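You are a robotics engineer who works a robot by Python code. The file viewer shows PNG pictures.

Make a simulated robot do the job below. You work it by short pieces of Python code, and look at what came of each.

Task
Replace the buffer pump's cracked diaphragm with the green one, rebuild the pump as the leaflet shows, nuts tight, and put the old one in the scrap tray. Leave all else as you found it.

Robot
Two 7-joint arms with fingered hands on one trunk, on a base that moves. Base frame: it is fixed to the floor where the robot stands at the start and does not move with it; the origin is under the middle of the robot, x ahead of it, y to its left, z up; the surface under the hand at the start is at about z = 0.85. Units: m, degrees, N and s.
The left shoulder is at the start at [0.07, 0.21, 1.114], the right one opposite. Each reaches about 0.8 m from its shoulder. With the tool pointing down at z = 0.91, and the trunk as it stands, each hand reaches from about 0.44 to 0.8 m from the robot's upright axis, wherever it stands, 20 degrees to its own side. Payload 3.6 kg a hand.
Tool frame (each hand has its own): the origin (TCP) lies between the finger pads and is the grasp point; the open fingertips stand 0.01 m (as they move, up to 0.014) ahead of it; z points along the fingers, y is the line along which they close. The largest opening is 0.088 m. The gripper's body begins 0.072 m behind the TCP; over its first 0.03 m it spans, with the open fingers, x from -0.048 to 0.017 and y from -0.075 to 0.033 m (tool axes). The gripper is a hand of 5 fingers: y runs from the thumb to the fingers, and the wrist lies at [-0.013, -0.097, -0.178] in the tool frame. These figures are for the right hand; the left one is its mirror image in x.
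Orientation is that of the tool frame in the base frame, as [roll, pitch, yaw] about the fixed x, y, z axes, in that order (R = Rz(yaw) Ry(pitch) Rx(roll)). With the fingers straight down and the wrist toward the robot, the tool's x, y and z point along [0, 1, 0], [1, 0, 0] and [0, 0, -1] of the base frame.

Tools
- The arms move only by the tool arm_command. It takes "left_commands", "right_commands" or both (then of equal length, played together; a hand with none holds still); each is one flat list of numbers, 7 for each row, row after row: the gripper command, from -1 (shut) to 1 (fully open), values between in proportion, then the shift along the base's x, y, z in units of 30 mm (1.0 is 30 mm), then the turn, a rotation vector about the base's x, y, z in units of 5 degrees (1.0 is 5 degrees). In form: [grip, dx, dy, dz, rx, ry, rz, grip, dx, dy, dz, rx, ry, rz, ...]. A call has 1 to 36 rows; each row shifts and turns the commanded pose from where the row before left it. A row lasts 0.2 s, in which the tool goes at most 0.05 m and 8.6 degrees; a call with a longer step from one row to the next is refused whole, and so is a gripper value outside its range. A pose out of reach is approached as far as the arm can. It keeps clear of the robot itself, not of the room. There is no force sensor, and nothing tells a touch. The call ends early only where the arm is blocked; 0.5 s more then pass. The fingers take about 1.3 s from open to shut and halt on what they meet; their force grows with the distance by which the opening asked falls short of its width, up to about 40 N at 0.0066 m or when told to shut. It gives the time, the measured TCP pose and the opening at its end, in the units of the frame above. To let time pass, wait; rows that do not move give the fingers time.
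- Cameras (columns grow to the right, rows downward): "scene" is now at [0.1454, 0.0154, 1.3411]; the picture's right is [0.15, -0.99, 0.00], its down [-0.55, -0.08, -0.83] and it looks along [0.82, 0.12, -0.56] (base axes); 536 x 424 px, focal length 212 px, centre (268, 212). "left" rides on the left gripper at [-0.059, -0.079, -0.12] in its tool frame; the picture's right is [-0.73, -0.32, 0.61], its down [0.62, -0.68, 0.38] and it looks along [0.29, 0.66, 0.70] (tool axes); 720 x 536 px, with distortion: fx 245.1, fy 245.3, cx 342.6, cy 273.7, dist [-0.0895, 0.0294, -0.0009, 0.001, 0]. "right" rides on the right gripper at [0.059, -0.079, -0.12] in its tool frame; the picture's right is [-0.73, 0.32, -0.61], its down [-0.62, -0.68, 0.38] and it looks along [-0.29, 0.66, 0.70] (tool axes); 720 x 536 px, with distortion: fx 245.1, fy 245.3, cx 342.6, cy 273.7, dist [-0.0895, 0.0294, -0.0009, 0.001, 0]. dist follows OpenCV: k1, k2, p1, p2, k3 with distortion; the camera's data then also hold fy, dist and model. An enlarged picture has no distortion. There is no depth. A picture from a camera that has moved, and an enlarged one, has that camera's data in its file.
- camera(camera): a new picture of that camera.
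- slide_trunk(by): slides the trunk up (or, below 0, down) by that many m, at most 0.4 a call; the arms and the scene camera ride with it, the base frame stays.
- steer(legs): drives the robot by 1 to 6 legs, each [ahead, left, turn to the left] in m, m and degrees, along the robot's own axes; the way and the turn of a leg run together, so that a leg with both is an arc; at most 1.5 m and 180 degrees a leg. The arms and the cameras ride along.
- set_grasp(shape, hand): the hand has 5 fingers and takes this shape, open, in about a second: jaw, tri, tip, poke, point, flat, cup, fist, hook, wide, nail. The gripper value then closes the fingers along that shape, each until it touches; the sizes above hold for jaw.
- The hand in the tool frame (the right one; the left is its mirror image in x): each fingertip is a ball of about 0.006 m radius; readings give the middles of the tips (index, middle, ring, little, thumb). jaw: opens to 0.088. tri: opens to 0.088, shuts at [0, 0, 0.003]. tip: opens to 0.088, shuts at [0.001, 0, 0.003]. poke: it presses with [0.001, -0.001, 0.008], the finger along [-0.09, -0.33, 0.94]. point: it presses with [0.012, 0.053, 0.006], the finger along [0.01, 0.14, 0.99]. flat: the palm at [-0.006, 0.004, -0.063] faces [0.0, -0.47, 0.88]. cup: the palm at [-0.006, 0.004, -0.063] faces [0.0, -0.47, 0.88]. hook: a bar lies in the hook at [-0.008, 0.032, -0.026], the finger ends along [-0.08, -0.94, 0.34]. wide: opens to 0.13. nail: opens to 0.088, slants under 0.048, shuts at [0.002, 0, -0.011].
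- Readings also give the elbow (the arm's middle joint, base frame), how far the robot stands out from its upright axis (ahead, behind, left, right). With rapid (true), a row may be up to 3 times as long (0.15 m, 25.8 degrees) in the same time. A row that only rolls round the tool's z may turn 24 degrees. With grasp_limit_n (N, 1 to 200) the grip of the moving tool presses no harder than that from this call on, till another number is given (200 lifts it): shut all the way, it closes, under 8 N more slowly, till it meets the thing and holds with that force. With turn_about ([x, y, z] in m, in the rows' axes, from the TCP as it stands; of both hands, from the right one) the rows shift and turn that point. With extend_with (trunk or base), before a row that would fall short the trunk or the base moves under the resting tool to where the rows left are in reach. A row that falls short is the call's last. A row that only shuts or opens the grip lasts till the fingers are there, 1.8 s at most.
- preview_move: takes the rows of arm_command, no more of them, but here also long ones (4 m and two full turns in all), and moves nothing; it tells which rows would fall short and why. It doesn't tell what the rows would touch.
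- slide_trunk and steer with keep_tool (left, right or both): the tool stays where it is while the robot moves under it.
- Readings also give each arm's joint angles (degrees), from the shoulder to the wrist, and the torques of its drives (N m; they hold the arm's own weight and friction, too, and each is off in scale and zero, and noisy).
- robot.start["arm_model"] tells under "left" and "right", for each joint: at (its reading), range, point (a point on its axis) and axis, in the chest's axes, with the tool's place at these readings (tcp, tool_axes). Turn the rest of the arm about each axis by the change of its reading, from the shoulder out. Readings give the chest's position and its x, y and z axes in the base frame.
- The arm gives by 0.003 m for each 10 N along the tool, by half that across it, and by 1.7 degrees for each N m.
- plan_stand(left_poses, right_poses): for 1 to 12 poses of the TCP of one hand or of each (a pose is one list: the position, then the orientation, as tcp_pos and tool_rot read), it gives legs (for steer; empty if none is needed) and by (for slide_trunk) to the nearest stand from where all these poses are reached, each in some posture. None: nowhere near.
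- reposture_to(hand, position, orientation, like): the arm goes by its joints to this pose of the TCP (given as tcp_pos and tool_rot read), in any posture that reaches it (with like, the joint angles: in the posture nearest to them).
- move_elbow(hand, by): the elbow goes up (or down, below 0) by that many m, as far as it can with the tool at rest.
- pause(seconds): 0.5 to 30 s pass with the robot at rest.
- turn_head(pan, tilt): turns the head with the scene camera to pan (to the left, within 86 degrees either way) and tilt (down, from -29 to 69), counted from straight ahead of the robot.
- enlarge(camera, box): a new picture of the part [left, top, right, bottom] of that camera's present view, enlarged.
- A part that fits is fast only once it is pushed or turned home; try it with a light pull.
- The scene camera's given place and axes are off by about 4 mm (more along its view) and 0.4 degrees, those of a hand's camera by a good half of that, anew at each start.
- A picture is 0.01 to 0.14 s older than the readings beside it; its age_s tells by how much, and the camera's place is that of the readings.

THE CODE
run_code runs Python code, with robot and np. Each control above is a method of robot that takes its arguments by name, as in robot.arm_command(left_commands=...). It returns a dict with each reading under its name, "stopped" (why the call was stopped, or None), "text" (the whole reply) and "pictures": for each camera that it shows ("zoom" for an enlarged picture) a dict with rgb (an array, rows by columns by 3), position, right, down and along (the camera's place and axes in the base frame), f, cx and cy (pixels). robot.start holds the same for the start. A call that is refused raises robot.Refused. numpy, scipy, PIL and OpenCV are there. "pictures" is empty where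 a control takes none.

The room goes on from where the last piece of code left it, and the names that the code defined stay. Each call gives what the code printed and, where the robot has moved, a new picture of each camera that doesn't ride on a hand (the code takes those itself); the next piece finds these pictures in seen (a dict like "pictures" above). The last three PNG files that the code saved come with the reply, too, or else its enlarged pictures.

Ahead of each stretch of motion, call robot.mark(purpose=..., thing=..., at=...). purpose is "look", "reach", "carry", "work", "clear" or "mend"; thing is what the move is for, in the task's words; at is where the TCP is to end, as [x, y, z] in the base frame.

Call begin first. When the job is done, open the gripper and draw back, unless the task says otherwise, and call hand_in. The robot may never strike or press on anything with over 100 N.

Request:
begin()

```text
The code runs in /workdir/runs/start0.
time: 0.0
left_tcp_pos: [0.4552, 0.3421, 1.1005]
left_tool_rot: [180.0, 0.1, 90.1]
left_grip_width: 0.0878
left_shape: jaw
left_fingertips: [[-0.0045, 0.0488, 0.001], [0.0088, 0.05, 0.0022], [0.0224, 0.0497, -0.0007], [0.0371, 0.0477, -0.0161], [0.0001, -0.0495, 0.0006]]
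left_joint angles: [-1.7, 111.6, 21.2, 117.7, 96.5, -65.3, 37.4]
left_joint torques: [6.18, 8.54, 5.57, -3.73, -0.43, 0.1, 0.01]
left_elbow: [0.102, 0.4927, 1.2365]
right_tcp_pos: [0.4104, -0.0166, 1.123]
right_tool_rot: [-179.9, 0.0, 90.0]
right_grip_width: 0.0876
right_shape: jaw
right_fingertips: [[0.0049, 0.0488, 0.0016], [-0.0087, 0.05, 0.0028], [-0.0236, 0.0506, 0.0011], [-0.0359, 0.0477, -0.0152], [0.0, -0.0503, 0.0006]]
right_joint angles: [137.6, 26.0, -99.9, 118.8, -84.1, 80.8, -88.5]
right_joint torques: [9.94, 0.24, 3.87, -3.53, -0.51, 0.04, -0.05]
right_elbow: [0.2662, -0.3184, 1.3262]
trunk travel left (down, up): [-0.65, 0.29]
robot x, y, heading: [0.0009, -0.0012, 0.1]
stands out: [0.519, 0.267, 0.569, 0.379]
chest position: [0.002, 0.0017, 1.1131]
chest axes: [[1.0, 0.0, -0.002], [0.0, 1.0, -0.0011], [0.002, 0.0011, 1.0]]
head pan, tilt: [8.5, 33.7]
at 0 s; pictures: scene
```

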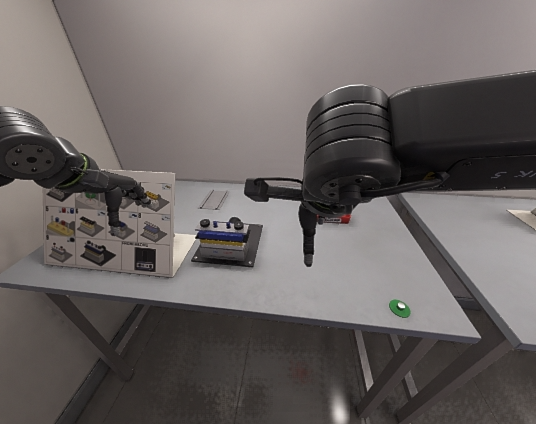

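```python
from PIL import Image
import cv2, json
def sv(p,name,scale=1):
    im=Image.fromarray(np.asarray(p['rgb']).astype('uint8'))
    if scale!=1: im=im.resize((int(im.width*scale),int(im.height*scale)),Image.LANCZOS)
    im.save(name)
print(robot.start.keys())
print(robot.start['text'])
print(robot.start['arm_model'])
r=robot.enlarge(camera='scene',box=[35,160,185,285]); sv(r['pictures']['zoom'],'a.png'); print(r['text'])
r=robot.enlarge(camera='scene',box=[180,180,290,275]); sv(r['pictures']['zoom'],'b.png')
r=robot.camera(camera='left'); sv(r['pictures']['left'],'c.png'); print(r['text'])
```

```text
dict_keys(['stopped', 'text', 'time', 'left_tcp_pos', 'left_tool_rot', 'left_grip_width', 'left_shape', 'left_fingertips', 'left_joint angles', 'left_joint torques', 'left_elbow', 'right_tcp_pos', 'right_tool_rot', 'right_grip_width', 'right_shape', 'right_fingertips', 'right_joint angles', 'right_joint torques', 'right_elbow', 'trunk travel left (down, up)', 'robot x, y, heading', 'stands out', 'chest position', 'chest axes', 'head pan, tilt', 'pictures', 'arm_model'])
time: 0.0
left_tcp_pos: [0.4552, 0.3421, 1.1005]
left_tool_rot: [180.0, 0.1, 90.1]
left_grip_width: 0.0878
left_shape: jaw
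left_fingertips: [[-0.0045, 0.0488, 0.001], [0.0088, 0.05, 0.0022], [0.0224, 0.0497, -0.0007], [0.0371, 0.0477, -0.0161], [0.0001, -0.0495, 0.0006]]
left_joint angles: [-1.7, 111.6, 21.2, 117.7, 96.5, -65.3, 37.4]
left_joint torques: [6.18, 8.54, 5.57, -3.73, -0.43, 0.1, 0.01]
left_elbow: [0.102, 0.4927, 1.2365]
right_tcp_pos: [0.4104, -0.0166, 1.123]
right_tool_rot: [-179.9, 0.0, 90.0]
right_grip_width: 0.0876
right_shape: jaw
right_fingertips: [[0.0049, 0.0488, 0.0016], [-0.0087, 0.05, 0.0028], [-0.0236, 0.0506, 0.0011], [-0.0359, 0.0477, -0.0152], [0.0, -0.0503, 0.0006]]
right_joint angles: [137.6, 26.0, -99.9, 118.8, -84.1, 80.8, -88.5]
right_joint torques: [9.94, 0.24, 3.87, -3.53, -0.51, 0.04, -0.05]
right_elbow: [0.2662, -0.3184, 1.3262]
trunk travel left (down, up): [-0.65, 0.29]
robot x, y, heading: [0.0009, -0.0012, 0.1]
stands out: [0.519, 0.267, 0.569, 0.379]
chest position: [0.002, 0.0017, 1.1131]
chest axes: [[1.0, 0.0, -0.002], [0.0, 1.0, -0.0011], [0.002, 0.0011, 1.0]]
head pan, tilt: [8.5, 33.7]
{'left': {'at': [-1.73, 111.56, 21.19, 117.71, 96.5, -65.28, 37.38], 'range': [[-66.0, 170.0], [-23.0, 147.0], [-147.0, 147.0], [2.0, 144.0], [-164.0, 164.0], [-81.0, 81.0], [-172.0, 172.0]], 'point': [[0.0678, 0.1411, 0.0004], [0.0678, 0.209, 0.0005], [0.0687, 0.2946, 0.0344], [0.0983, 0.4904, 0.1225], [0.1886, 0.4612, 0.1458], [0.3527, 0.3523, 0.1661], [0.3859, 0.3524, 0.1223]], 'axis': [[0.0, -1.0, -0.0011], [0.9996, 0.0, -0.0281], [-0.0103, -0.9296, -0.3683], [0.3369, 0.3436, -0.8766], [-0.8287, 0.5502, -0.1028], [-0.4822, -0.7951, -0.3679], [-0.6046, -0.0018, 0.7965]], 'slides': [False, False, False, False, False, False, False], 'tcp': [0.4502, 0.34, -0.0114], 'tool_axes': [[-0.0016, 1.0, 0.001], [1.0, 0.0016, 0.0035], [0.0035, 0.0011, -1.0]]}, 'right': {'at':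 [137.64, 26.03, -99.94, 118.83, -84.12, 80.84, -88.48], 'range': [[-66.0, 170.0], [-23.0, 147.0], [-147.0, 147.0], [2.0, 144.0], [-164.0, 164.0], [-81.0, 81.0], [-172.0, 172.0]], 'point': [[0.0678, -0.1436, 0.0001], [0.0678, -0.2115, 0.0], [0.1234, -0.252, 0.0612], [0.2653, -0.3206, 0.2099], [0.2935, -0.2274, 0.2166], [0.3085, -0.0319, 0.1887], [0.3417, -0.0318, 0.1449]], 'axis': [[0.0, -1.0, -0.0011], [0.7403, 0.0008, -0.6723], [0.6041, -0.4395, 0.6647], [-0.6782, 0.1544, 0.7184], [0.0753, 0.9871, -0.1411], [-0.7966, -0.0256, -0.604], [0.6041, 0.0013, -0.7969]], 'slides': [False, False, False, False, False, False, False], 'tcp': [0.4058, -0.019, 0.0112], 'tool_axes': [[0.0, 1.0, 0.0016], [1.0, 0.0, 0.0029], [0.0029, 0.0016, -1.0]]}}
3.39 times; it has an f, cx and cy of its own
taken
at 0 s; pictures: a.png, b.png, c.png
```

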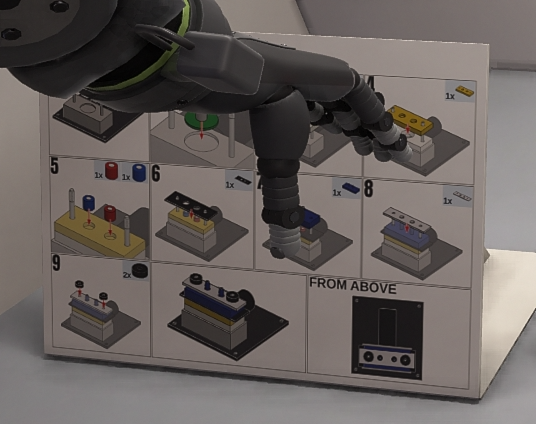

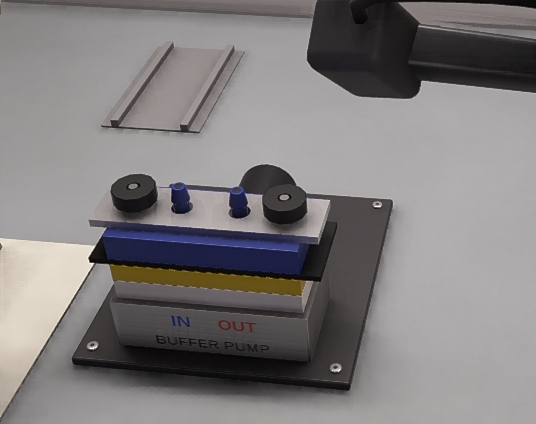

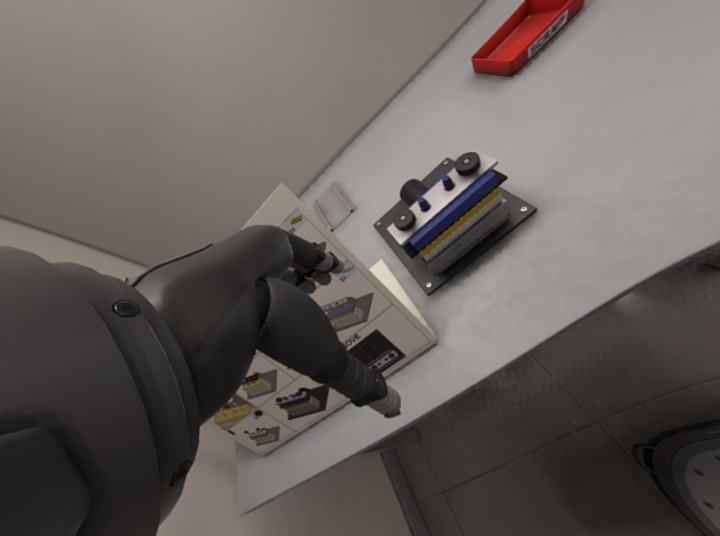

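```python
r=robot.camera(camera='right'); sv(r['pictures']['right'],'a.png',1.5); pr0=r['pictures']['right']
r=robot.camera(camera='left'); pl0=r['pictures']['left']
r=robot.camera(camera='scene'); ps0=r['pictures']['scene']; sv(ps0,'b.png',2)
r=robot.enlarge(camera='scene',box=[375,280,425,330]); sv(r['pictures']['zoom'],'c.png')
print({k:v for k,v in pr0.items() if k!='rgb'})
print({k:v for k,v in ps0.items() if k!='rgb'})
print({k:v for k,v in r['pictures']['zoom'].items() if k!='rgb'}, r['pictures']['zoom']['rgb'].shape)
```

```text
{'position': array([0.3305, 0.0423, 1.2442]), 'right': array([ 0.3251, -0.7246,  0.6077]), 'down': array([-0.6818, -0.6249, -0.3804]), 'along': array([ 0.6554, -0.2907, -0.6971]), 'f': 245.1, 'cx': 342.6, 'cy': 273.7, 'fy': 245.3, 'dist': array([-0.0895,  0.0294, -0.0009,  0.001 ,  0.    ]), 'model': 'radial', 'age_s': 0.022}
{'position': array([0.1454, 0.0154, 1.3411]), 'right': array([ 1.484e-01, -9.889e-01,  8.000e-04]), 'down': array([-0.5505, -0.0833, -0.8306]), 'along': array([ 0.8215,  0.1229, -0.5568]), 'f': 211.7, 'cx': 268.0, 'cy': 212.0, 'age_s': 0.041}
{'position': array([0.1454, 0.0154, 1.3411]), 'right': array([ 1.484e-01, -9.889e-01,  8.000e-04]), 'down': array([-0.5505, -0.0833, -0.8306]), 'along': array([ 0.8215,  0.1229, -0.5568]), 'f': 1795.4, 'cx': -851.4, 'cy': -576.6, 'age_s': 0.041} (424, 536, 3)
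at 0 s; pictures: a.png, b.png, c.png
```

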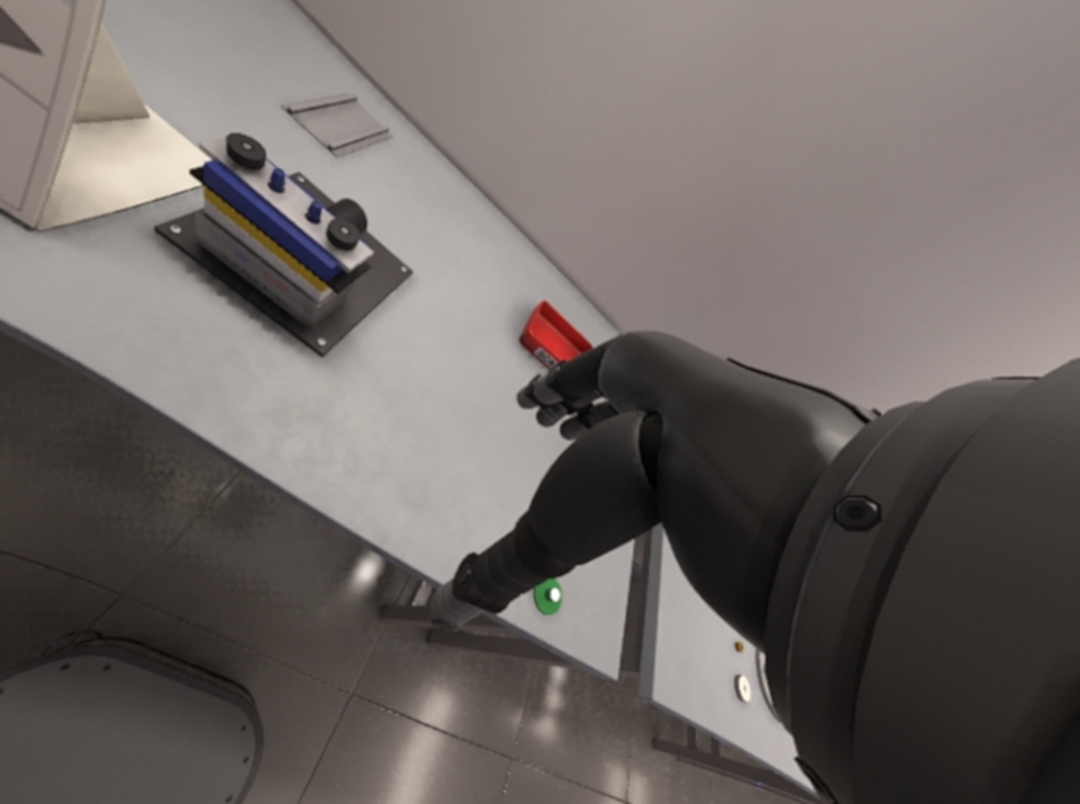

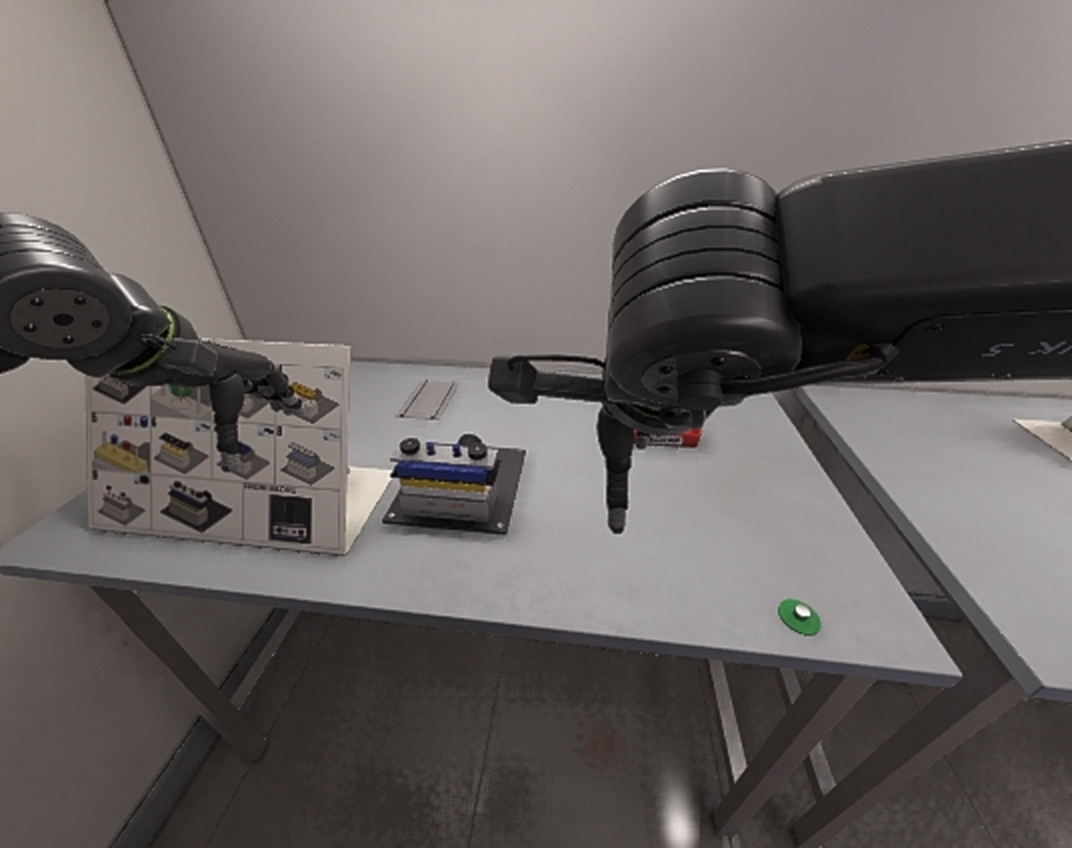

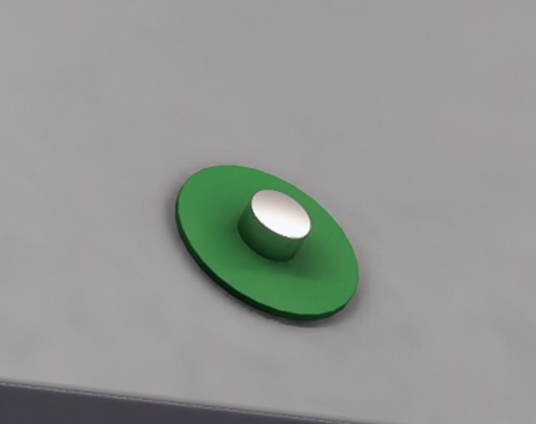

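```python
def zoom(cam,box,name=None,scale=1):
    r=robot.enlarge(camera=cam,box=[int(round(b)) for b in box]); p=r['pictures']['zoom']
    if name: sv(p,name,scale)
    return p
zoom('scene',[40,178,116,238],'a.png',2)
zoom('scene',[104,178,180,238],'b.png',2)
zoom('scene',[40,215,126,283],'c.png',2)
```

```text
at 0 s; pictures: a.png, b.png, c.png
```

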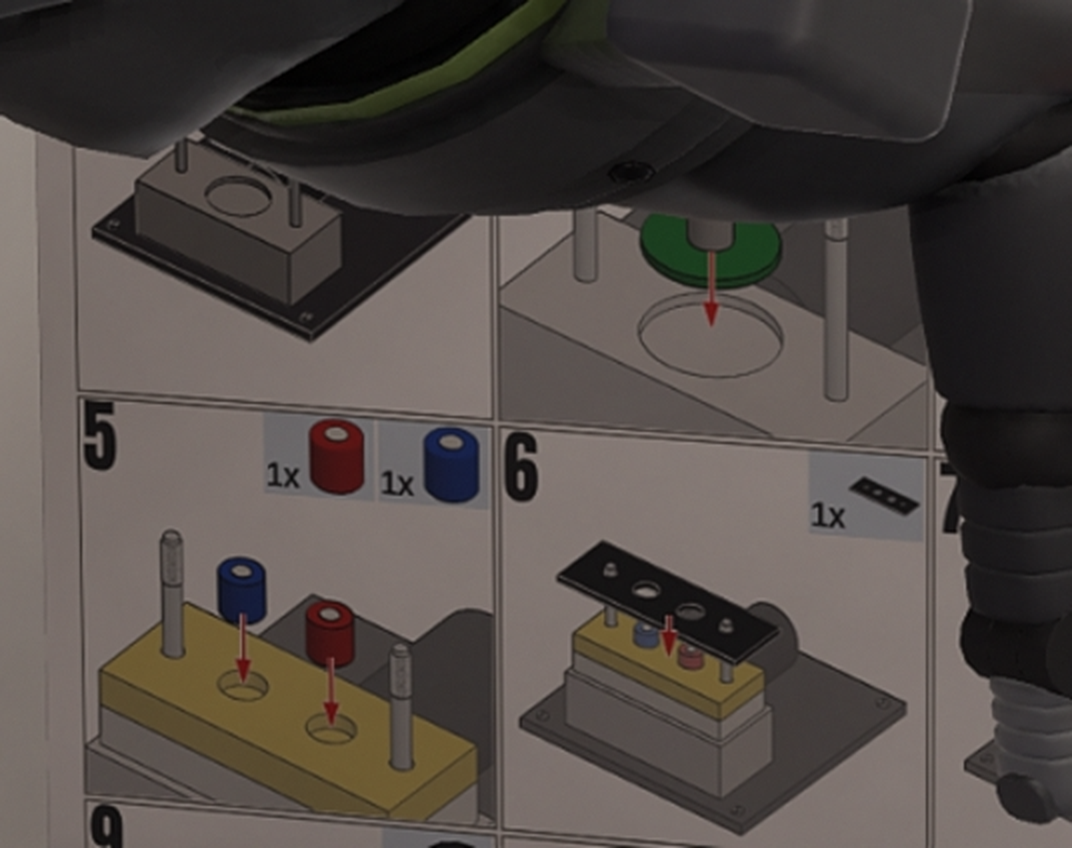

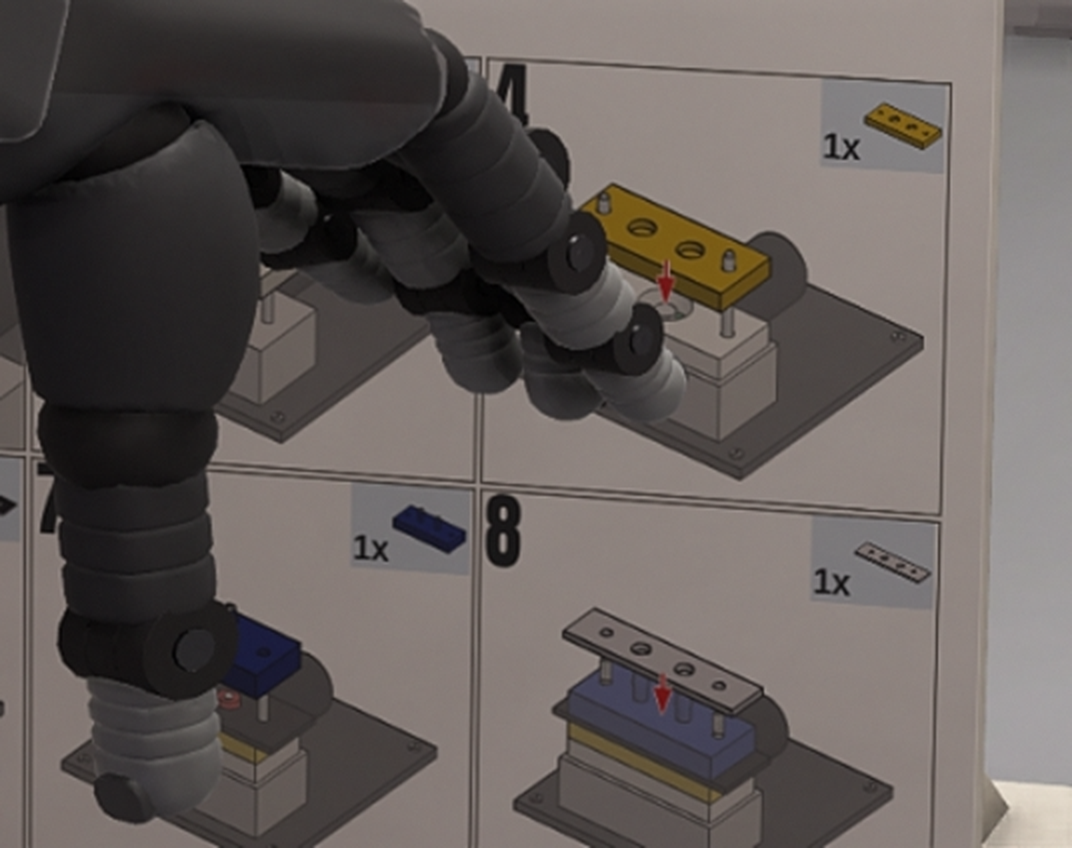

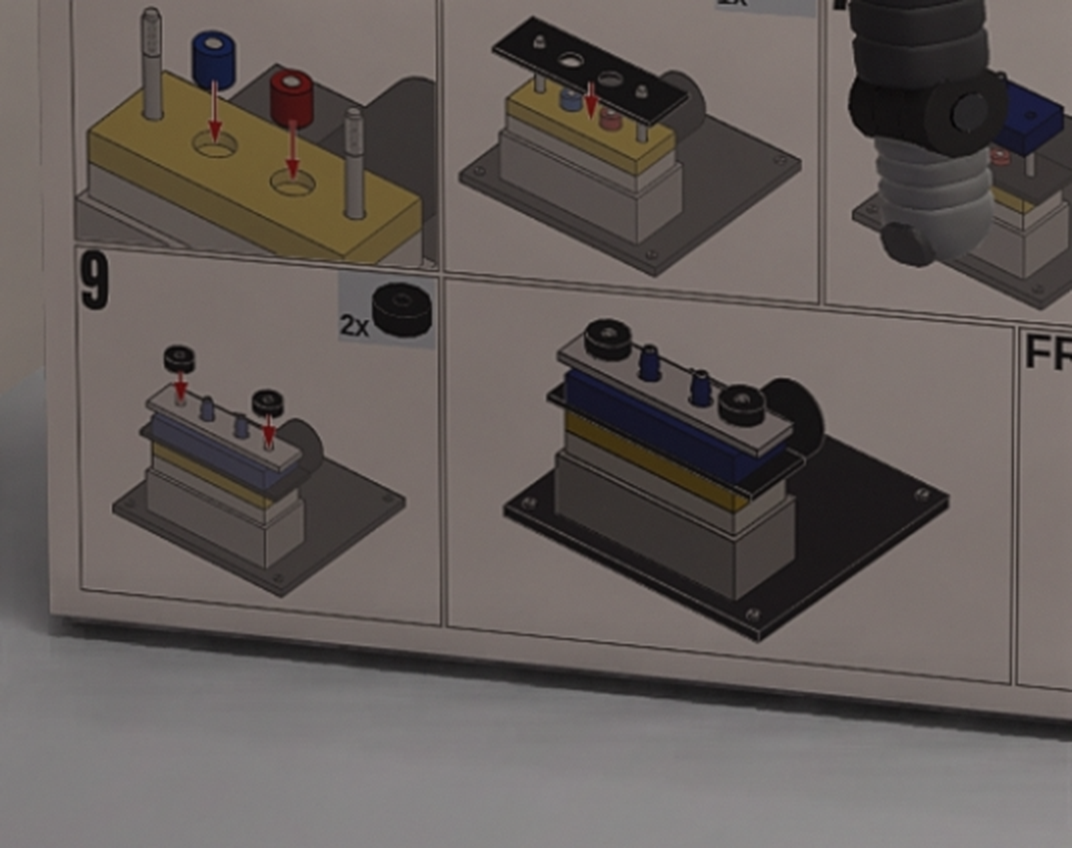

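```python
zs1=zoom('scene',[188,208,268,271],'a.png',2)
zoom('scene',[110,228,186,288],'b.png',2)
zs2=zoom('scene',[180,175,250,230],'c.png',2)
```

```text
at 0 s; pictures: a.png, b.png, c.png
```

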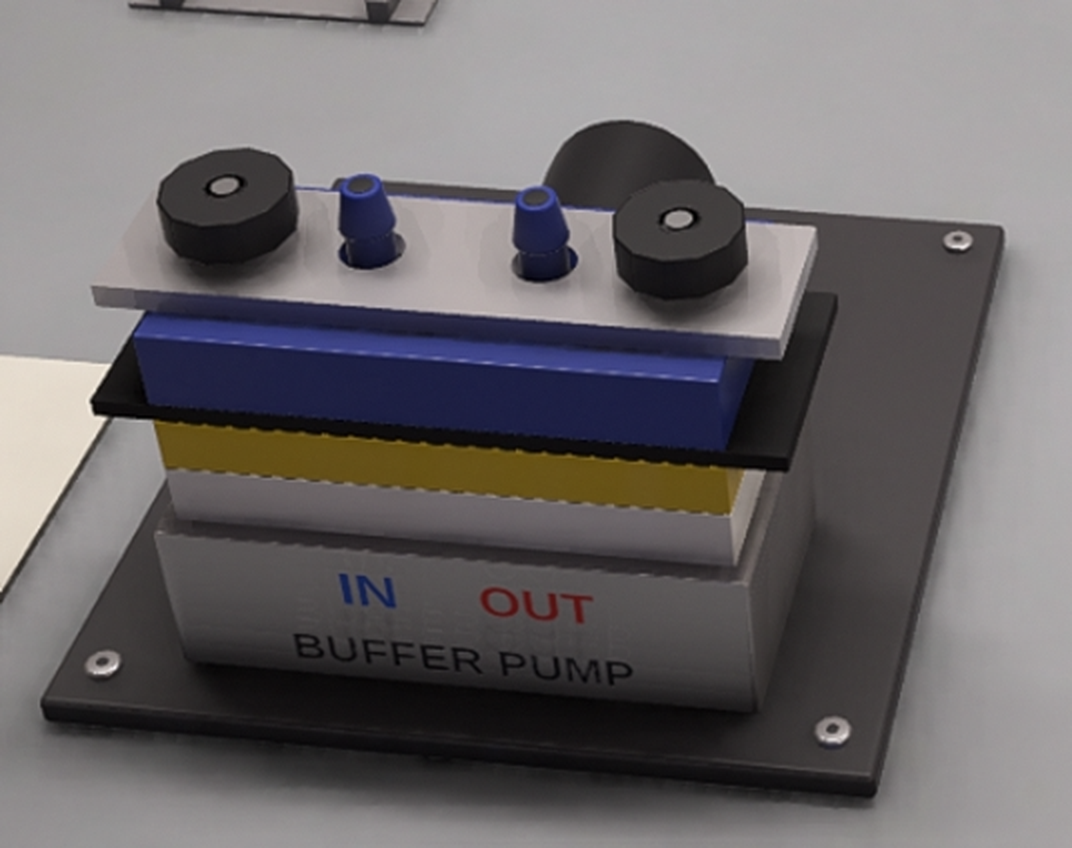

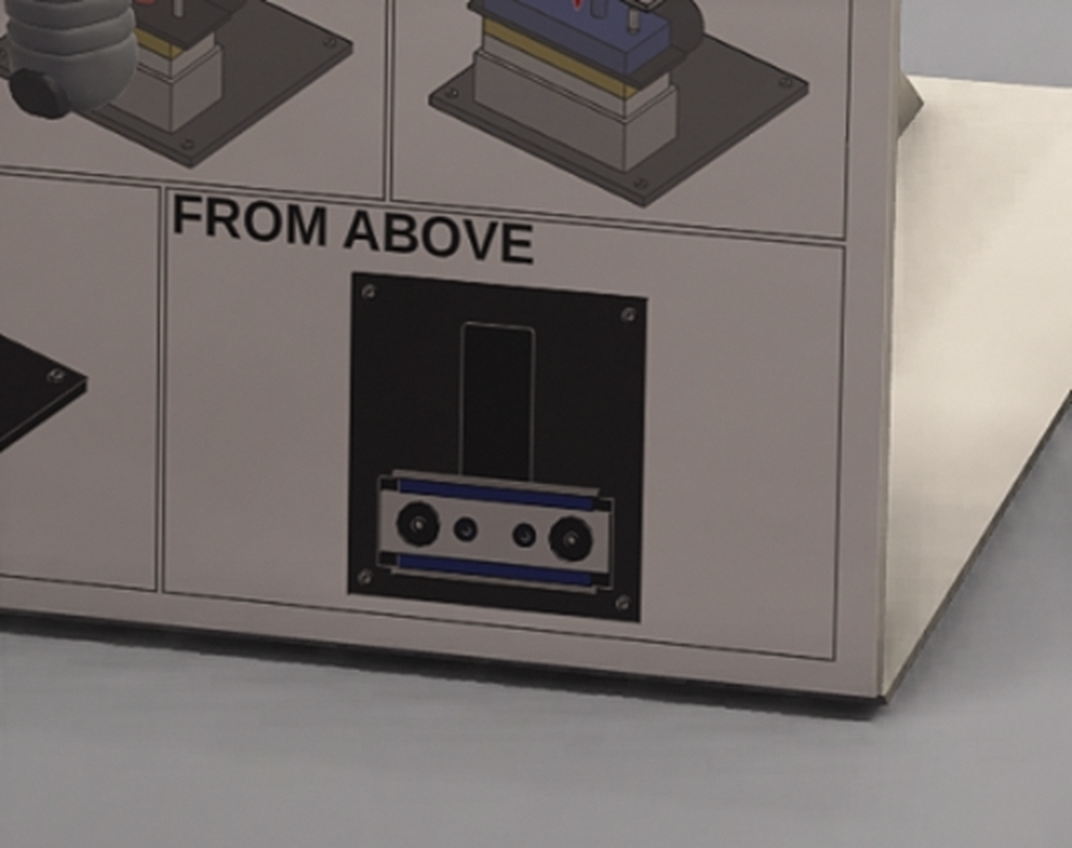

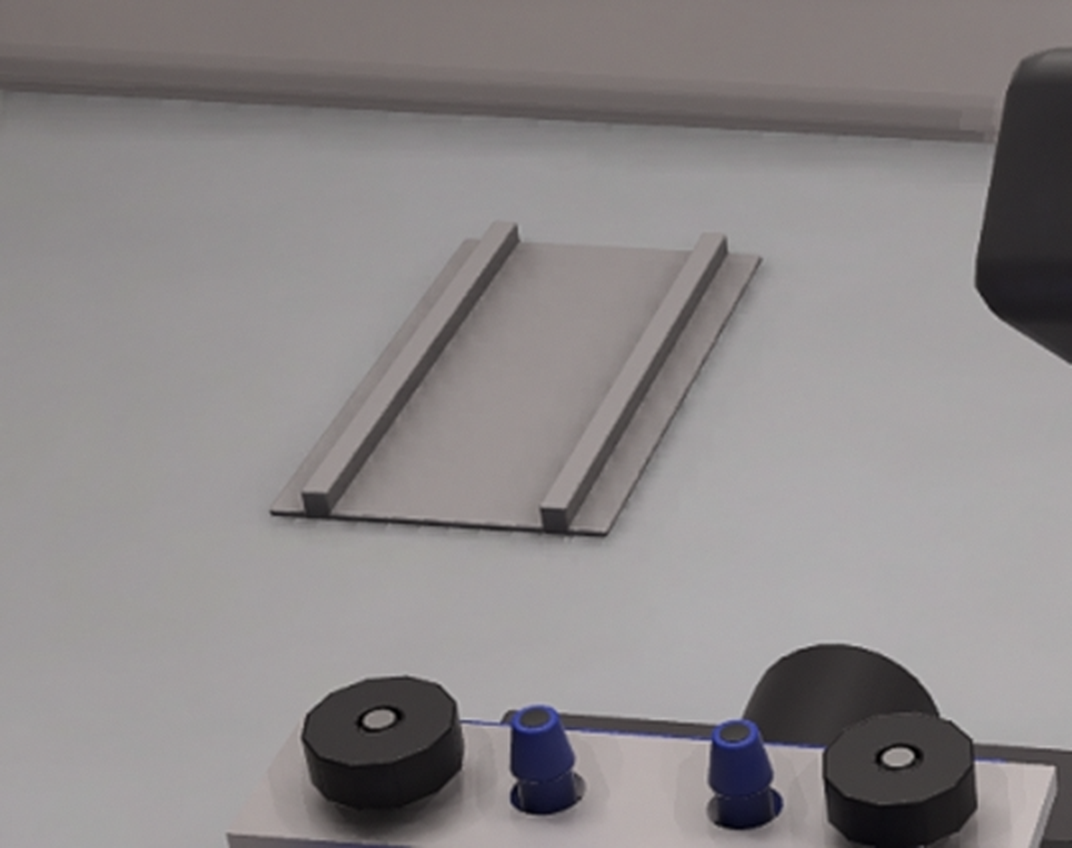

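```python
zr1=zoom('right',[90,75,290,245],'a.png',1.5)
zl1=zoom('left',[365,140,565,300],'b.png',1.5)
zl2=zoom('left',[440,0,620,110],'c.png',1.5)
for z in (zr1,zl1,zl2): print({k:v for k,v in z.items() if k!='rgb'},z['rgb'].shape)
```

```text
{'position': array([0.3305, 0.0423, 1.2442]), 'right': array([ 0.3251, -0.7246,  0.6077]), 'down': array([-0.6818, -0.6249, -0.3804]), 'along': array([ 0.6554, -0.2907, -0.6971]), 'f': 722.5, 'cx': 838.6, 'cy': 624.9, 'age_s': 0.022} (540, 720, 3)
{'position': array([0.3738, 0.282 , 1.2228]), 'right': array([-0.3213, -0.727 , -0.6069]), 'down': array([-0.6817,  0.6224, -0.3846]), 'along': array([ 0.6573,  0.2901, -0.6955]), 'f': 776.5, 'cx': -51.2, 'cy': 450.9, 'age_s': 0.02} (540, 720, 3)
{'position': array([0.3738, 0.282 , 1.2228]), 'right': array([-0.3213, -0.727 , -0.6069]), 'down': array([-0.6817,  0.6224, -0.3846]), 'along': array([ 0.6573,  0.2901, -0.6955]), 'f': 915.9, 'cx': -380.2, 'cy': 1135.1, 'age_s': 0.02} (540, 720, 3)
at 0 s; pictures: a.png, b.png, c.png
```

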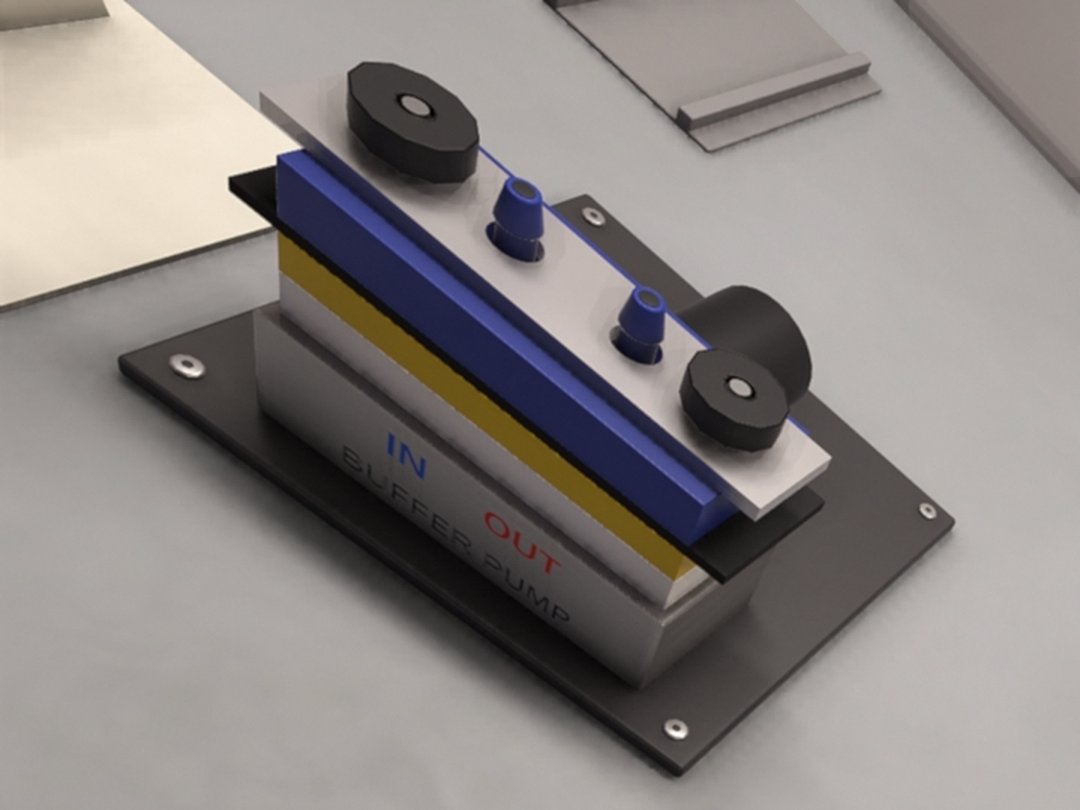

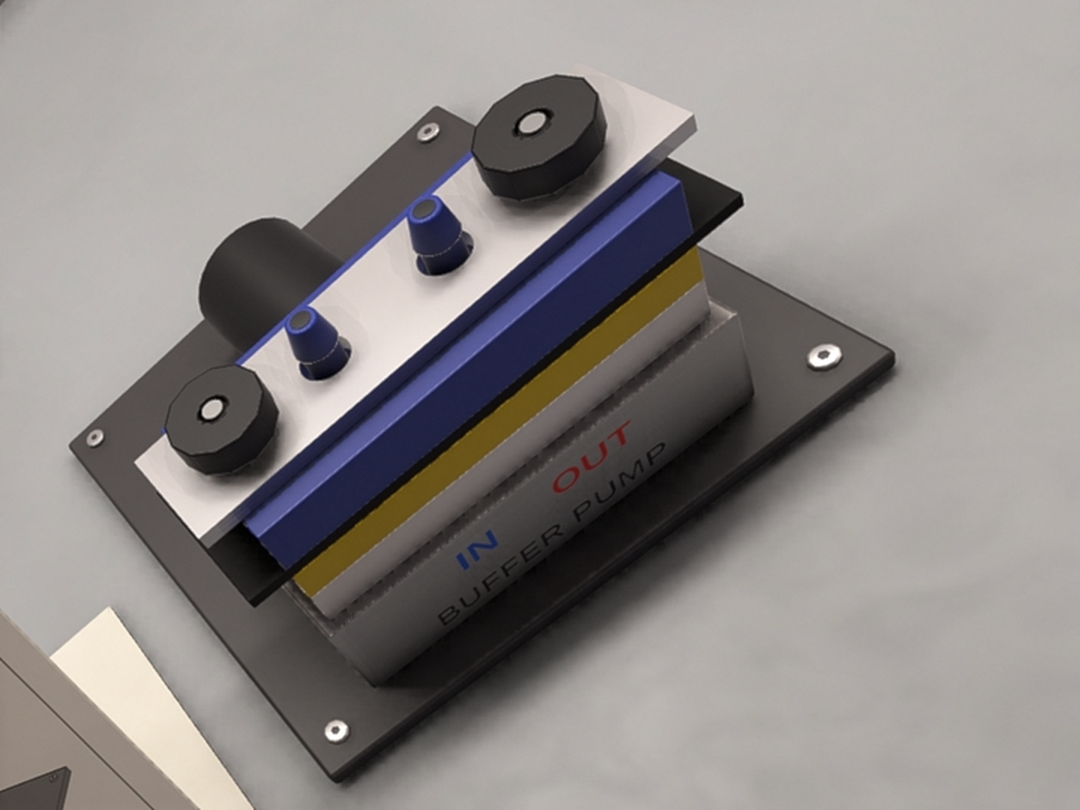

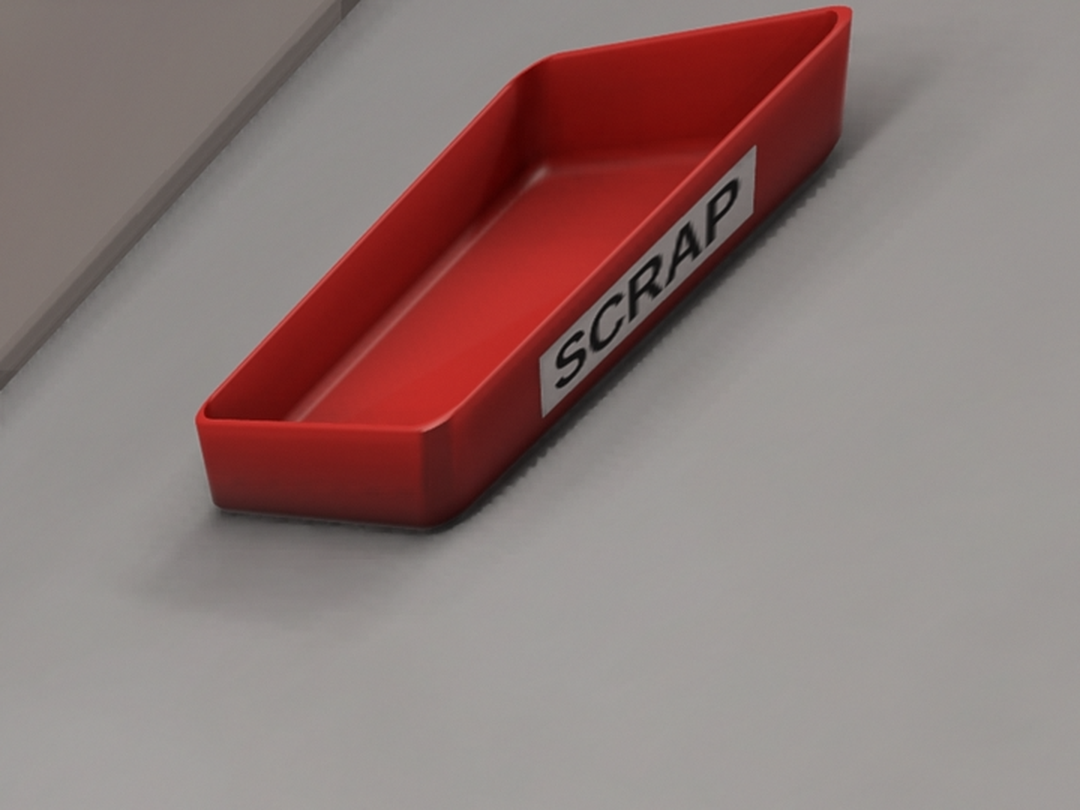

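```python
from scipy.spatial.transform import Rotation as Rot
from scipy.optimize import least_squares
np.set_printoptions(precision=4,suppress=True,linewidth=160)
def ray(p,u,v,s=1):
    u=(u+0.5)/s-0.5; v=(v+0.5)/s-0.5
    if 'dist' in p and p.get('dist') is not None:
        K=np.array([[p['f'],0,p['cx']],[0,p.get('fy',p['f']),p['cy']],[0,0,1]])
        x,y=cv2.undistortPoints(np.array([[[u,v]]],float),K,np.array(p['dist']))[0,0]
    else:
        x=(u-p['cx'])/p['f']; y=(v-p['cy'])/p['f']
    d=np.array(p['along'])+x*np.array(p['right'])+y*np.array(p['down'])
    return np.array(p['position'],float),d/np.linalg.norm(d)
def proj(p,X,s=1):
    X=np.atleast_2d(X)-np.array(p['position'])
    M=np.array([p['right'],p['down'],p['along']]).T
    c=np.linalg.solve(M,X.T).T
    x=c[:,0]/c[:,2]; y=c[:,1]/c[:,2]
    if 'dist' in p and p.get('dist') is not None:
        k1,k2,p1,p2,k3=p['dist']; r2=x*x+y*y; f=1+k1*r2+k2*r2*r2
        x,y=x*f+2*p1*x*y+p2*(r2+2*x*x), y*f+p1*(r2+2*y*y)+2*p2*x*y
    uv=np.c_[p['f']*x+p['cx'],p.get('fy',p['f'])*y+p['cy']]
    return (uv+0.5)*s-0.5
def onz(p,u,v,z,s=1):
    o,d=ray(p,u,v,s); return o+d*(z-o[2])/d[2]
def tri(rays):
    A=np.zeros((3,3));b=np.zeros(3)
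    for o,d in rays:
        P=np.eye(3)-np.outer(d,d);A+=P;b+=P@o
    X=np.linalg.solve(A,b)
    return X,[round(1000*np.linalg.norm(np.cross(X-o,d)),1) for o,d in rays]
F={ 'studL':((227,186),(415,105),(211,409)),'studR':((678,219),(740,387),(533,122)),
'scFL':((102,661),(187,365),(336,730)),'scFR':((832,729),(675,728),(824,355)),'scBR':((957,240),(928,510),(428,131)),'scBL':(None,(593,215),(95,437)),
'barbL':((361,184),(522,188),(301,320)),'barbR':((537,196),(648,297),(424,208)),
'stFL':((93,287),(260,93),(199,538)),'stFR':((782,341),(757,508),(694,114)),'stBR':((817,227),(831,458),None),
'gFL':((92,401),(229,178),(251,599)),'gFR':((788,458),(722,571),(743,194)),'gBR':((837,294),(823,502),None),
'bFL':((42,702),(119,357),(335,776)),'bFR':((876,781),(678,765),(894,353)),'bBR':((1003,227),(955,520),(437,106)),'bBL':(None,(586,195),(69,444)),
'blFL':((135,333),(278,157),(264,536)),'blFR':((719,379),(702,507),(680,181)),
'ybFL':((163,467),(280,272),(309,596)),'ybFR':((733,515),(673,581),(703,281)),
'wbFL':((175,518),(281,311),(327,620)),'wbFR':((735,565),(667,608),(709,314)),
'hFL':((155,531),(253,311),(333,639)),'hFR':((748,582),(663,621),(738,314))}
P3={}
for k,v in F.items():
    rs=[ray(p,*uv,s) for p,uv,s in zip((zs1,zr1,zl1),v,(2,1.5,1.5)) if uv]
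    X,e=tri(rs); P3[k]=X; print(k,X,e)
```

```text
studL [0.6128 0.2719 0.9747] [np.float64(2.7), np.float64(1.6), np.float64(1.3)]
studR [0.6131 0.1685 0.9769] [np.float64(3.2), np.float64(1.8), np.float64(1.4)]
scFL [0.5732 0.3059 0.8609] [np.float64(0.5), np.float64(0.4), np.float64(0.3)]
scFR [0.5755 0.132  0.8639] [np.float64(1.9), np.float64(1.6), np.float64(0.7)]
scBR [0.759  0.1365 0.8631] [np.float64(3.4), np.float64(2.5), np.float64(1.3)]
scBL [0.758  0.3102 0.8611] [np.float64(0.2), np.float64(0.2)]
barbL [0.6121 0.2398 0.979 ] [np.float64(2.6), np.float64(1.5), np.float64(1.2)]
barbR [0.6128 0.2001 0.9797] [np.float64(2.7), np.float64(1.4), np.float64(1.3)]
stFL [0.5926 0.297  0.959 ] [np.float64(2.3), np.float64(1.4), np.float64(1.2)]
stFR [0.5936 0.1424 0.962 ] [np.float64(2.6), np.float64(1.2), np.float64(1.4)]
stBR [0.6715 0.1549 0.9286] [np.float64(1.1), np.float64(1.1)]
gFL [0.5827 0.2975 0.9345] [np.float64(1.9), np.float64(1.3), np.float64(1.0)]
gFR [0.5844 0.1408 0.9375] [np.float64(2.3), np.float64(1.5), np.float64(0.8)]
gBR [0.6685 0.1499 0.9112] [np.float64(1.3), np.float64(1.3)]
bFL [0.5609 0.3153 0.8592] [np.float64(0.8), np.float64(0.8), np.float64(0.1)]
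bFR [0.5648 0.121  0.8613] [np.float64(1.0), np.float64(0.6), np.float64(0.4)]
bBR [0.7697 0.1258 0.8605] [np.float64(3.0), np.float64(2.4), np.float64(1.0)]
bBL [0.7689 0.3214 0.8578] [np.float64(0.6), np.float64(0.6)]
blFL [0.5822 0.2831 0.9554] [np.float64(1.5), np.float64(1.2), np.float64(0.5)]
blFR [0.5852 0.1541 0.956 ] [np.float64(2.1), np.float64(1.2), np.float64(1.2)]
ybFL [0.584  0.2848 0.9151] [np.float64(1.5), np.float64(0.4), np.float64(1.2)]
ybFR [0.5853 0.1542 0.9172] [np.float64(1.6), np.float64(1.1), np.float64(0.6)]
wbFL [0.5844 0.2853 0.8992] [np.float64(1.2), np.float64(0.7), np.float64(0.7)]
wbFR [0.5863 0.1541 0.9017] [np.float64(2.4), np.float64(1.9), np.float64(0.6)]
hFL [0.5774 0.2872 0.9003] [np.float64(0.4), np.float64(0.4), np.float64(0.1)]
hFR [0.5801 0.1505 0.9027] [np.float64(1.6), np.float64(1.4), np.float64(0.3)]
at 0 s; pictures: none, as the robot has not moved
```

```python
zt=0.852
for n,(u,v) in {'tableFL':(0,565),'tableFR':(957,676),'tableBR':(775,390),'tableB':(360,365),'leafFL':(88,529),'leafFR':(346,553),'leafBaseBR':(405,472),'green':(799,617),'rackFL':(396,417),'rackFR':(440,420),'rackBR':(459,382),'trayFL':(636,446),'trayFR':(700,448)}.items():
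    print(n,onz(ps0,u,v,zt,2))
for n,(u,v) in {'trayBL':(215,510),'trayFL':(440,530),'trayFR':(838,145)}.items(): print(n,onz(zl2,u,v,zt,1.5))
print('green',tri([ray(ps0,799,617,2),ray(pr0,547,597,1.5)]))
print('leaf top R',tri([ray(ps0,351,346,2),ray(pl0,283,184)]))
print('leaf bot R',tri([ray(ps0,346,553,2),ray(pl0,438,342),ray(pr0,36,229,1.5)]))
AM=robot.start['arm_model']
def fk(hand,q,full=False):
    m=AM[hand]; T=np.eye(4); pts=[];axs=[]
    for i in range(7):
        a=np.array(m['axis'][i]);a=a/np.linalg.norm(a);p=np.array(m['point'][i])
        pts.append((T@np.r_[p,1])[:3]);axs.append(T[:3,:3]@a)
        R=Rot.from_rotvec(a*np.radians(q[i]-m['at'][i])).as_matrix()
        Ti=np.eye(4);Ti[:3,:3]=R;Ti[:3,3]=p-R@p;T=T@Ti
    tcp=(T@np.r_[m['tcp'],1])[:3];Rt=T[:3,:3]@np.array(m['tool_axes']).T
    if full: return tcp,Rt,np.array(pts),np.array(axs)
    return tcp,Rt
for h in ('left','right'):
    t,R,pts,ax=fk(h,AM[h]['at'],True); print(h,t,np.linalg.norm(pts[3]-pts[1]),np.linalg.norm(pts[5]-pts[3]),R.T@(pts[5]-t),R.T@ax[6])
```

```text
tableFL [0.4099 0.8067 0.852 ]
tableFR [ 0.4446 -0.4081  0.852 ]
tableBR [ 1.0962 -0.4123  0.852 ]
tableB [1.0749 0.6227 0.852 ]
leafFL [0.4843 0.7528 0.852 ]
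leafFR [0.5006 0.3433 0.852 ]
leafBaseBR [0.6822 0.3318 0.852 ]
green [ 0.4927 -0.2611  0.852 ]
rackFL [0.8506 0.4235 0.852 ]
rackFR [0.8534 0.327  0.852 ]
rackBR [1.0229 0.3379 0.852 ]
trayFL [ 0.8221 -0.0775  0.852 ]
trayFR [ 0.8339 -0.1986  0.852 ]
trayBL [ 0.9316 -0.0665  0.852 ]
trayFL [ 0.8311 -0.0717  0.852 ]
trayFR [ 0.837  -0.2063  0.852 ]
green (array([ 0.4689, -0.2428,  0.8891]), [np.float64(2.7), np.float64(2.7)])
leaf top R (array([0.6437, 0.3469, 1.1101]), [np.float64(2.8), np.float64(2.8)])
leaf bot R (array([0.4939, 0.3423, 0.8568]), [np.float64(3.8), np.float64(3.2), np.float64(0.7)])
left [ 0.4502  0.34   -0.0114] 0.3082210408132449 0.292731839744159 [ 0.0126 -0.0969 -0.1778] [-0.     -0.6018 -0.7986]
right [ 0.4058 -0.019   0.0112] 0.3081672760044453 0.29268305383127324 [-0.0126 -0.0968 -0.1778] [0.     0.6018 0.7987]
at 0 s; pictures: none, as the robot has not moved
```

```python
R0=np.array([[0,1,0],[1,0,0],[0,0,-1.]]).T
def Ryaw(y): return Rot.from_euler('z',y,degrees=True).as_matrix()@R0
def ik(hand,pos,R,chest,q0=None):
    m=AM[hand];lo=np.array(m['range'])[:,0];hi=np.array(m['range'])[:,1]
    q0=np.clip(np.array(m['at'] if q0 is None else q0,float),lo+.5,hi-.5)
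    mid=(lo+hi)/2
    def f(q):
        t,Rt=fk(hand,q)
        return np.r_[(t+chest-pos)*1000,Rot.from_matrix(Rt@R.T).as_rotvec()*300,0.5*((q-mid)/((hi-lo)/2))**4]
    s=least_squares(f,q0,bounds=(lo,hi),max_nfev=60)
    return s.x,np.linalg.norm(s.fun[:6])
for (bx,by,bz) in [(0.12,0,0.14),(0.13,0.05,0.16),(0.10,0.05,0.12)]:
    ch=np.array([bx+0.002,by,1.113+bz]); print('stand',bx,by,bz)
    for hand,n,p,ys in [('left','nutL',(0.613,0.272,0.972),(-35,0,30,60)),('left','nutR',(0.613,0.168,0.972),(-60,0,60)),('left','S1',(0.49,0.22,0.865),(0,)),('left','S2',(0.62,0.02,0.865),(0,)),('left','S3',(0.51,0.02,0.865),(0,)),
       ('right','nutR',(0.613,0.168,0.972),(-60,-30,0,60)),('right','dia',(0.613,0.22,0.91),(0,40)),('right','green',(0.493,-0.26,0.862),(0,40)),('right','tray',(0.875,-0.135,0.87),(0,20))]:
        q=None
        for y in ys:
            q,e=ik(hand,np.array(p),Ryaw(y),ch,q); print(' ',hand,n,y,np.round(q),round(e,1),fk(hand,q,True)[2][3]+ch)
```

```text
stand 0.12 0 0.14
  left nutL -35 [-52. 127.  17. 111.  86.  -9.  18.] 0.0 [0.3581 0.4486 1.3498]
  left nutL 0 [-54. 130.  22. 120.  37. -36.  98.] 0.0 [0.3703 0.4388 1.3515]
  left nutL 30 [-59. 137.  29. 120.  47. -58. 122.] 0.0 [0.4025 0.4095 1.3512]
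  left nutL 60 [-63. 146.  33. 113.  67. -71. 141.] 0.0 [0.434  0.3694 1.3516]
  left nutR -60 [-64. 135.  34. 107. 124. -15. -32.] 0.0 [0.407  0.413  1.3324]
  left nutR 0 [-53. 147.   7. 122. 164.  29. -18.] 92.4 [0.4145 0.3731 1.3862]
  left nutR 60 [-50. 147.  -6. 122. 164.  25.  33.] 235.2 [0.4051 0.3785 1.3946]
  left S1 0 [ -0.  58. -39. 133.   9. -68.  62.] 0.0 [0.2124 0.4604 1.0766]
  left S2 0 [-66. 147.  36. 123.  35. -43. 118.] 146.6 [0.4428 0.3616 1.3413]
  left S3 0 [-66. 147.  34. 136.  29. -52. 127.] 137.2 [0.4426 0.3624 1.3405]
  right nutR -60 [ 101.  -23. -125.   65.  -85.   81.  -36.] 59.0 [ 0.4609 -0.0697  1.2898]
  right nutR -30 [  96.  -23. -119.   66. -105.   81.  -57.] 10.2 [ 0.4622 -0.0682  1.267 ]
  right nutR 0 [  96.  -15. -117.   78. -117.   68.  -75.] 0.0 [ 0.4793 -0.1078  1.2725]
  right nutR 60 [ 100.   -4. -123.   81.  -97.   25. -144.] 0.0 [ 0.4919 -0.1643  1.2914]
  right dia 0 [  73.  -23. -105.   56. -137.   73.  -87.] 0.0 [ 0.4475 -0.0656  1.1679]
  right dia 40 [  76.  -12. -106.   66. -129.   48. -123.] 0.0 [ 0.4743 -0.1212  1.1765]
  right green 0 [ -20.   39.   -7.  130. -164.   67. -149.] 3.4 [ 0.1347 -0.4021  1.0173]
  right green 40 [  54.   79.  -96.  122. -139.   24. -155.] 0.0 [ 0.2564 -0.5077  1.2001]
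  right tray 0 [  71.   -1. -104.   11.  -95.   32. -158.] 23.4 [ 0.4785 -0.1801  1.1498]
  right tray 20 [  74.   10. -105.   30.  -90.   28. -172.] 39.1 [ 0.4828 -0.2372  1.1611]
stand 0.13 0.05 0.16
  left nutL -35 [-59. 132.  22. 115.  37. -13.  71.] 0.0 [0.3973 0.478  1.363 ]
  left nutL 0 [-62. 136.  27. 122.  32. -43. 109.] 0.0 [0.4152 0.4618 1.3599]
  left nutL 30 [-66. 144.  34. 121.  47. -63. 131.] 0.0 [0.445  0.4261 1.357 ]
  left nutL 60 [-66. 147.  38. 116.  66. -74. 146.] 22.9 [0.4529 0.4112 1.3618]
  left nutR -60 [-66. 145.  32. 109.  99.  -6.  -0.] 0.0 [0.4486 0.4201 1.3581]
  left nutR 0 [-66. 147.  38. 123.  39. -51. 114.] 24.4 [0.4529 0.411  1.362 ]
  left nutR 60 [-66. 147.  47. 121.  70. -76. 148.] 87.9 [0.4533 0.4082 1.3654]
  left S1 0 [-66. 147.  13. 137.   6. -53. 142.] 68.9 [0.4494 0.4208 1.3544]
  left S2 0 [-66. 147.  21. 123. 164.  33. -21.] 222.2 [0.4509 0.4173 1.3564]
  left S3 0 [-66. 147.  36. 137.  30. -50. 127.] 183.5 [0.4528 0.4117 1.3612]
  right nutR -60 [ 101.  -23. -130.   68.  -83.   81.  -34.] 26.5 [ 0.4719 -0.0211  1.3079]
  right nutR -30 [ 101.  -20. -127.   77. -101.   75.  -49.] 0.0 [ 0.4784 -0.0353  1.3102]
  right nutR 0 [  99.   -9. -123.   90. -120.   65.  -67.] 0.0 [ 0.498  -0.0913  1.3062]
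  right nutR 60 [  95.    7. -120.   91. -111.   29. -139.] 0.0 [ 0.5075 -0.1712  1.2876]
  right dia 0 [  81.  -16. -117.   71. -130.   69.  -74.] 0.0 [ 0.4828 -0.0534  1.2163]
  right dia 40 [  80.   -4. -113.   78. -133.   45. -112.] 0.0 [ 0.4973 -0.114   1.2081]
  right green 0 [ -26.   57.   -8.  126. -162.   52. -135.] 0.0 [ 0.1493 -0.4153  1.1057]
  right green 40 [  69.   83. -117.  116. -129.   13. -166.] 0.0 [ 0.2553 -0.4625  1.2376]
  right tray 0 [  69.    4. -101.   11.  -92.   30. -166.] 18.4 [ 0.4862 -0.1545  1.1595]
  right tray 20 [  73.   16. -107.   35.  -90.   25. -172.] 42.0 [ 0.4863 -0.2216  1.1768]
stand 0.1 0.05 0.12
  left nutL -35 [-55. 132.  26. 111.  77. -14.  34.] 0.0 [0.3625 0.4768 1.3358]
  left nutL 0 [-58. 136.  31. 118.  45. -41.  97.] 0.0 [0.3771 0.4629 1.3357]
  left nutL 30 [-62. 143.  38. 117.  55. -63. 121.] 0.0 [0.4058 0.4303 1.3333]
  left nutL 60 [-66. 147.  44. 110.  70. -78. 138.] 11.1 [0.4233 0.4091 1.3242]
  left nutR -60 [-66. 142.  41. 104. 117. -17. -18.] 0.0 [0.4104 0.4326 1.3172]
  left nutR 0 [-66. 147.  45. 118.  49. -52. 104.] 8.4 [0.4233 0.4088 1.3246]
  left nutR 60 [-66. 147.  52. 116.  73. -80. 141.] 77.9 [0.4234 0.4068 1.3277]
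  left S1 0 [-66. 147.  18. 135.  13. -54. 137.] 35.1 [0.4205 0.4184 1.3157]
  left S2 0 [-66. 147.  42. 122.  40. -43. 113.] 172.0 [0.4232 0.4097 1.3235]
  left S3 0 [-66. 147.  41. 134.  36. -51. 122.] 158.9 [0.4231 0.41   1.3232]
  right nutR -60 [ 106.  -23. -130.   64.  -79.   81.  -41.] 28.4 [ 0.4381 -0.0213  1.2903]
  right nutR -30 [ 105.  -19. -126.   73.  -96.   75.  -57.] 0.0 [ 0.4464 -0.0389  1.2916]
  right nutR 0 [ 102.   -7. -119.   86. -115.   65.  -75.] 0.0 [ 0.4678 -0.1007  1.2829]
  right nutR 60 [ 106.    2. -127.   86.  -87.   21. -153.] 0.0 [ 0.4703 -0.15    1.3003]
  right dia 0 [  84.  -14. -112.   69. -127.   69.  -81.] 0.0 [ 0.4578 -0.0594  1.193 ]
  right dia 40 [  85.   -4. -111.   75. -124.   44. -120.] 0.0 [ 0.4718 -0.1138  1.1947]
  right green 0 [  19.   80.  -57.  127. -161.   49. -109.] 0.0 [ 0.2095 -0.4596  1.1657]
  right green 40 [ 105.   80. -147.  117. -116.   15. -172.] 1.2 [ 0.2434 -0.4607  1.2272]
  right tray 0 [  73.    4. -102.   11.  -89.   33. -167.] 32.1 [ 0.4636 -0.1546  1.1403]
  right tray 20 [  77.   16. -106.   34.  -90.   28. -172.] 55.3 [ 0.4626 -0.2176  1.1552]
at 0 s; pictures: none, as the robot has not moved
```

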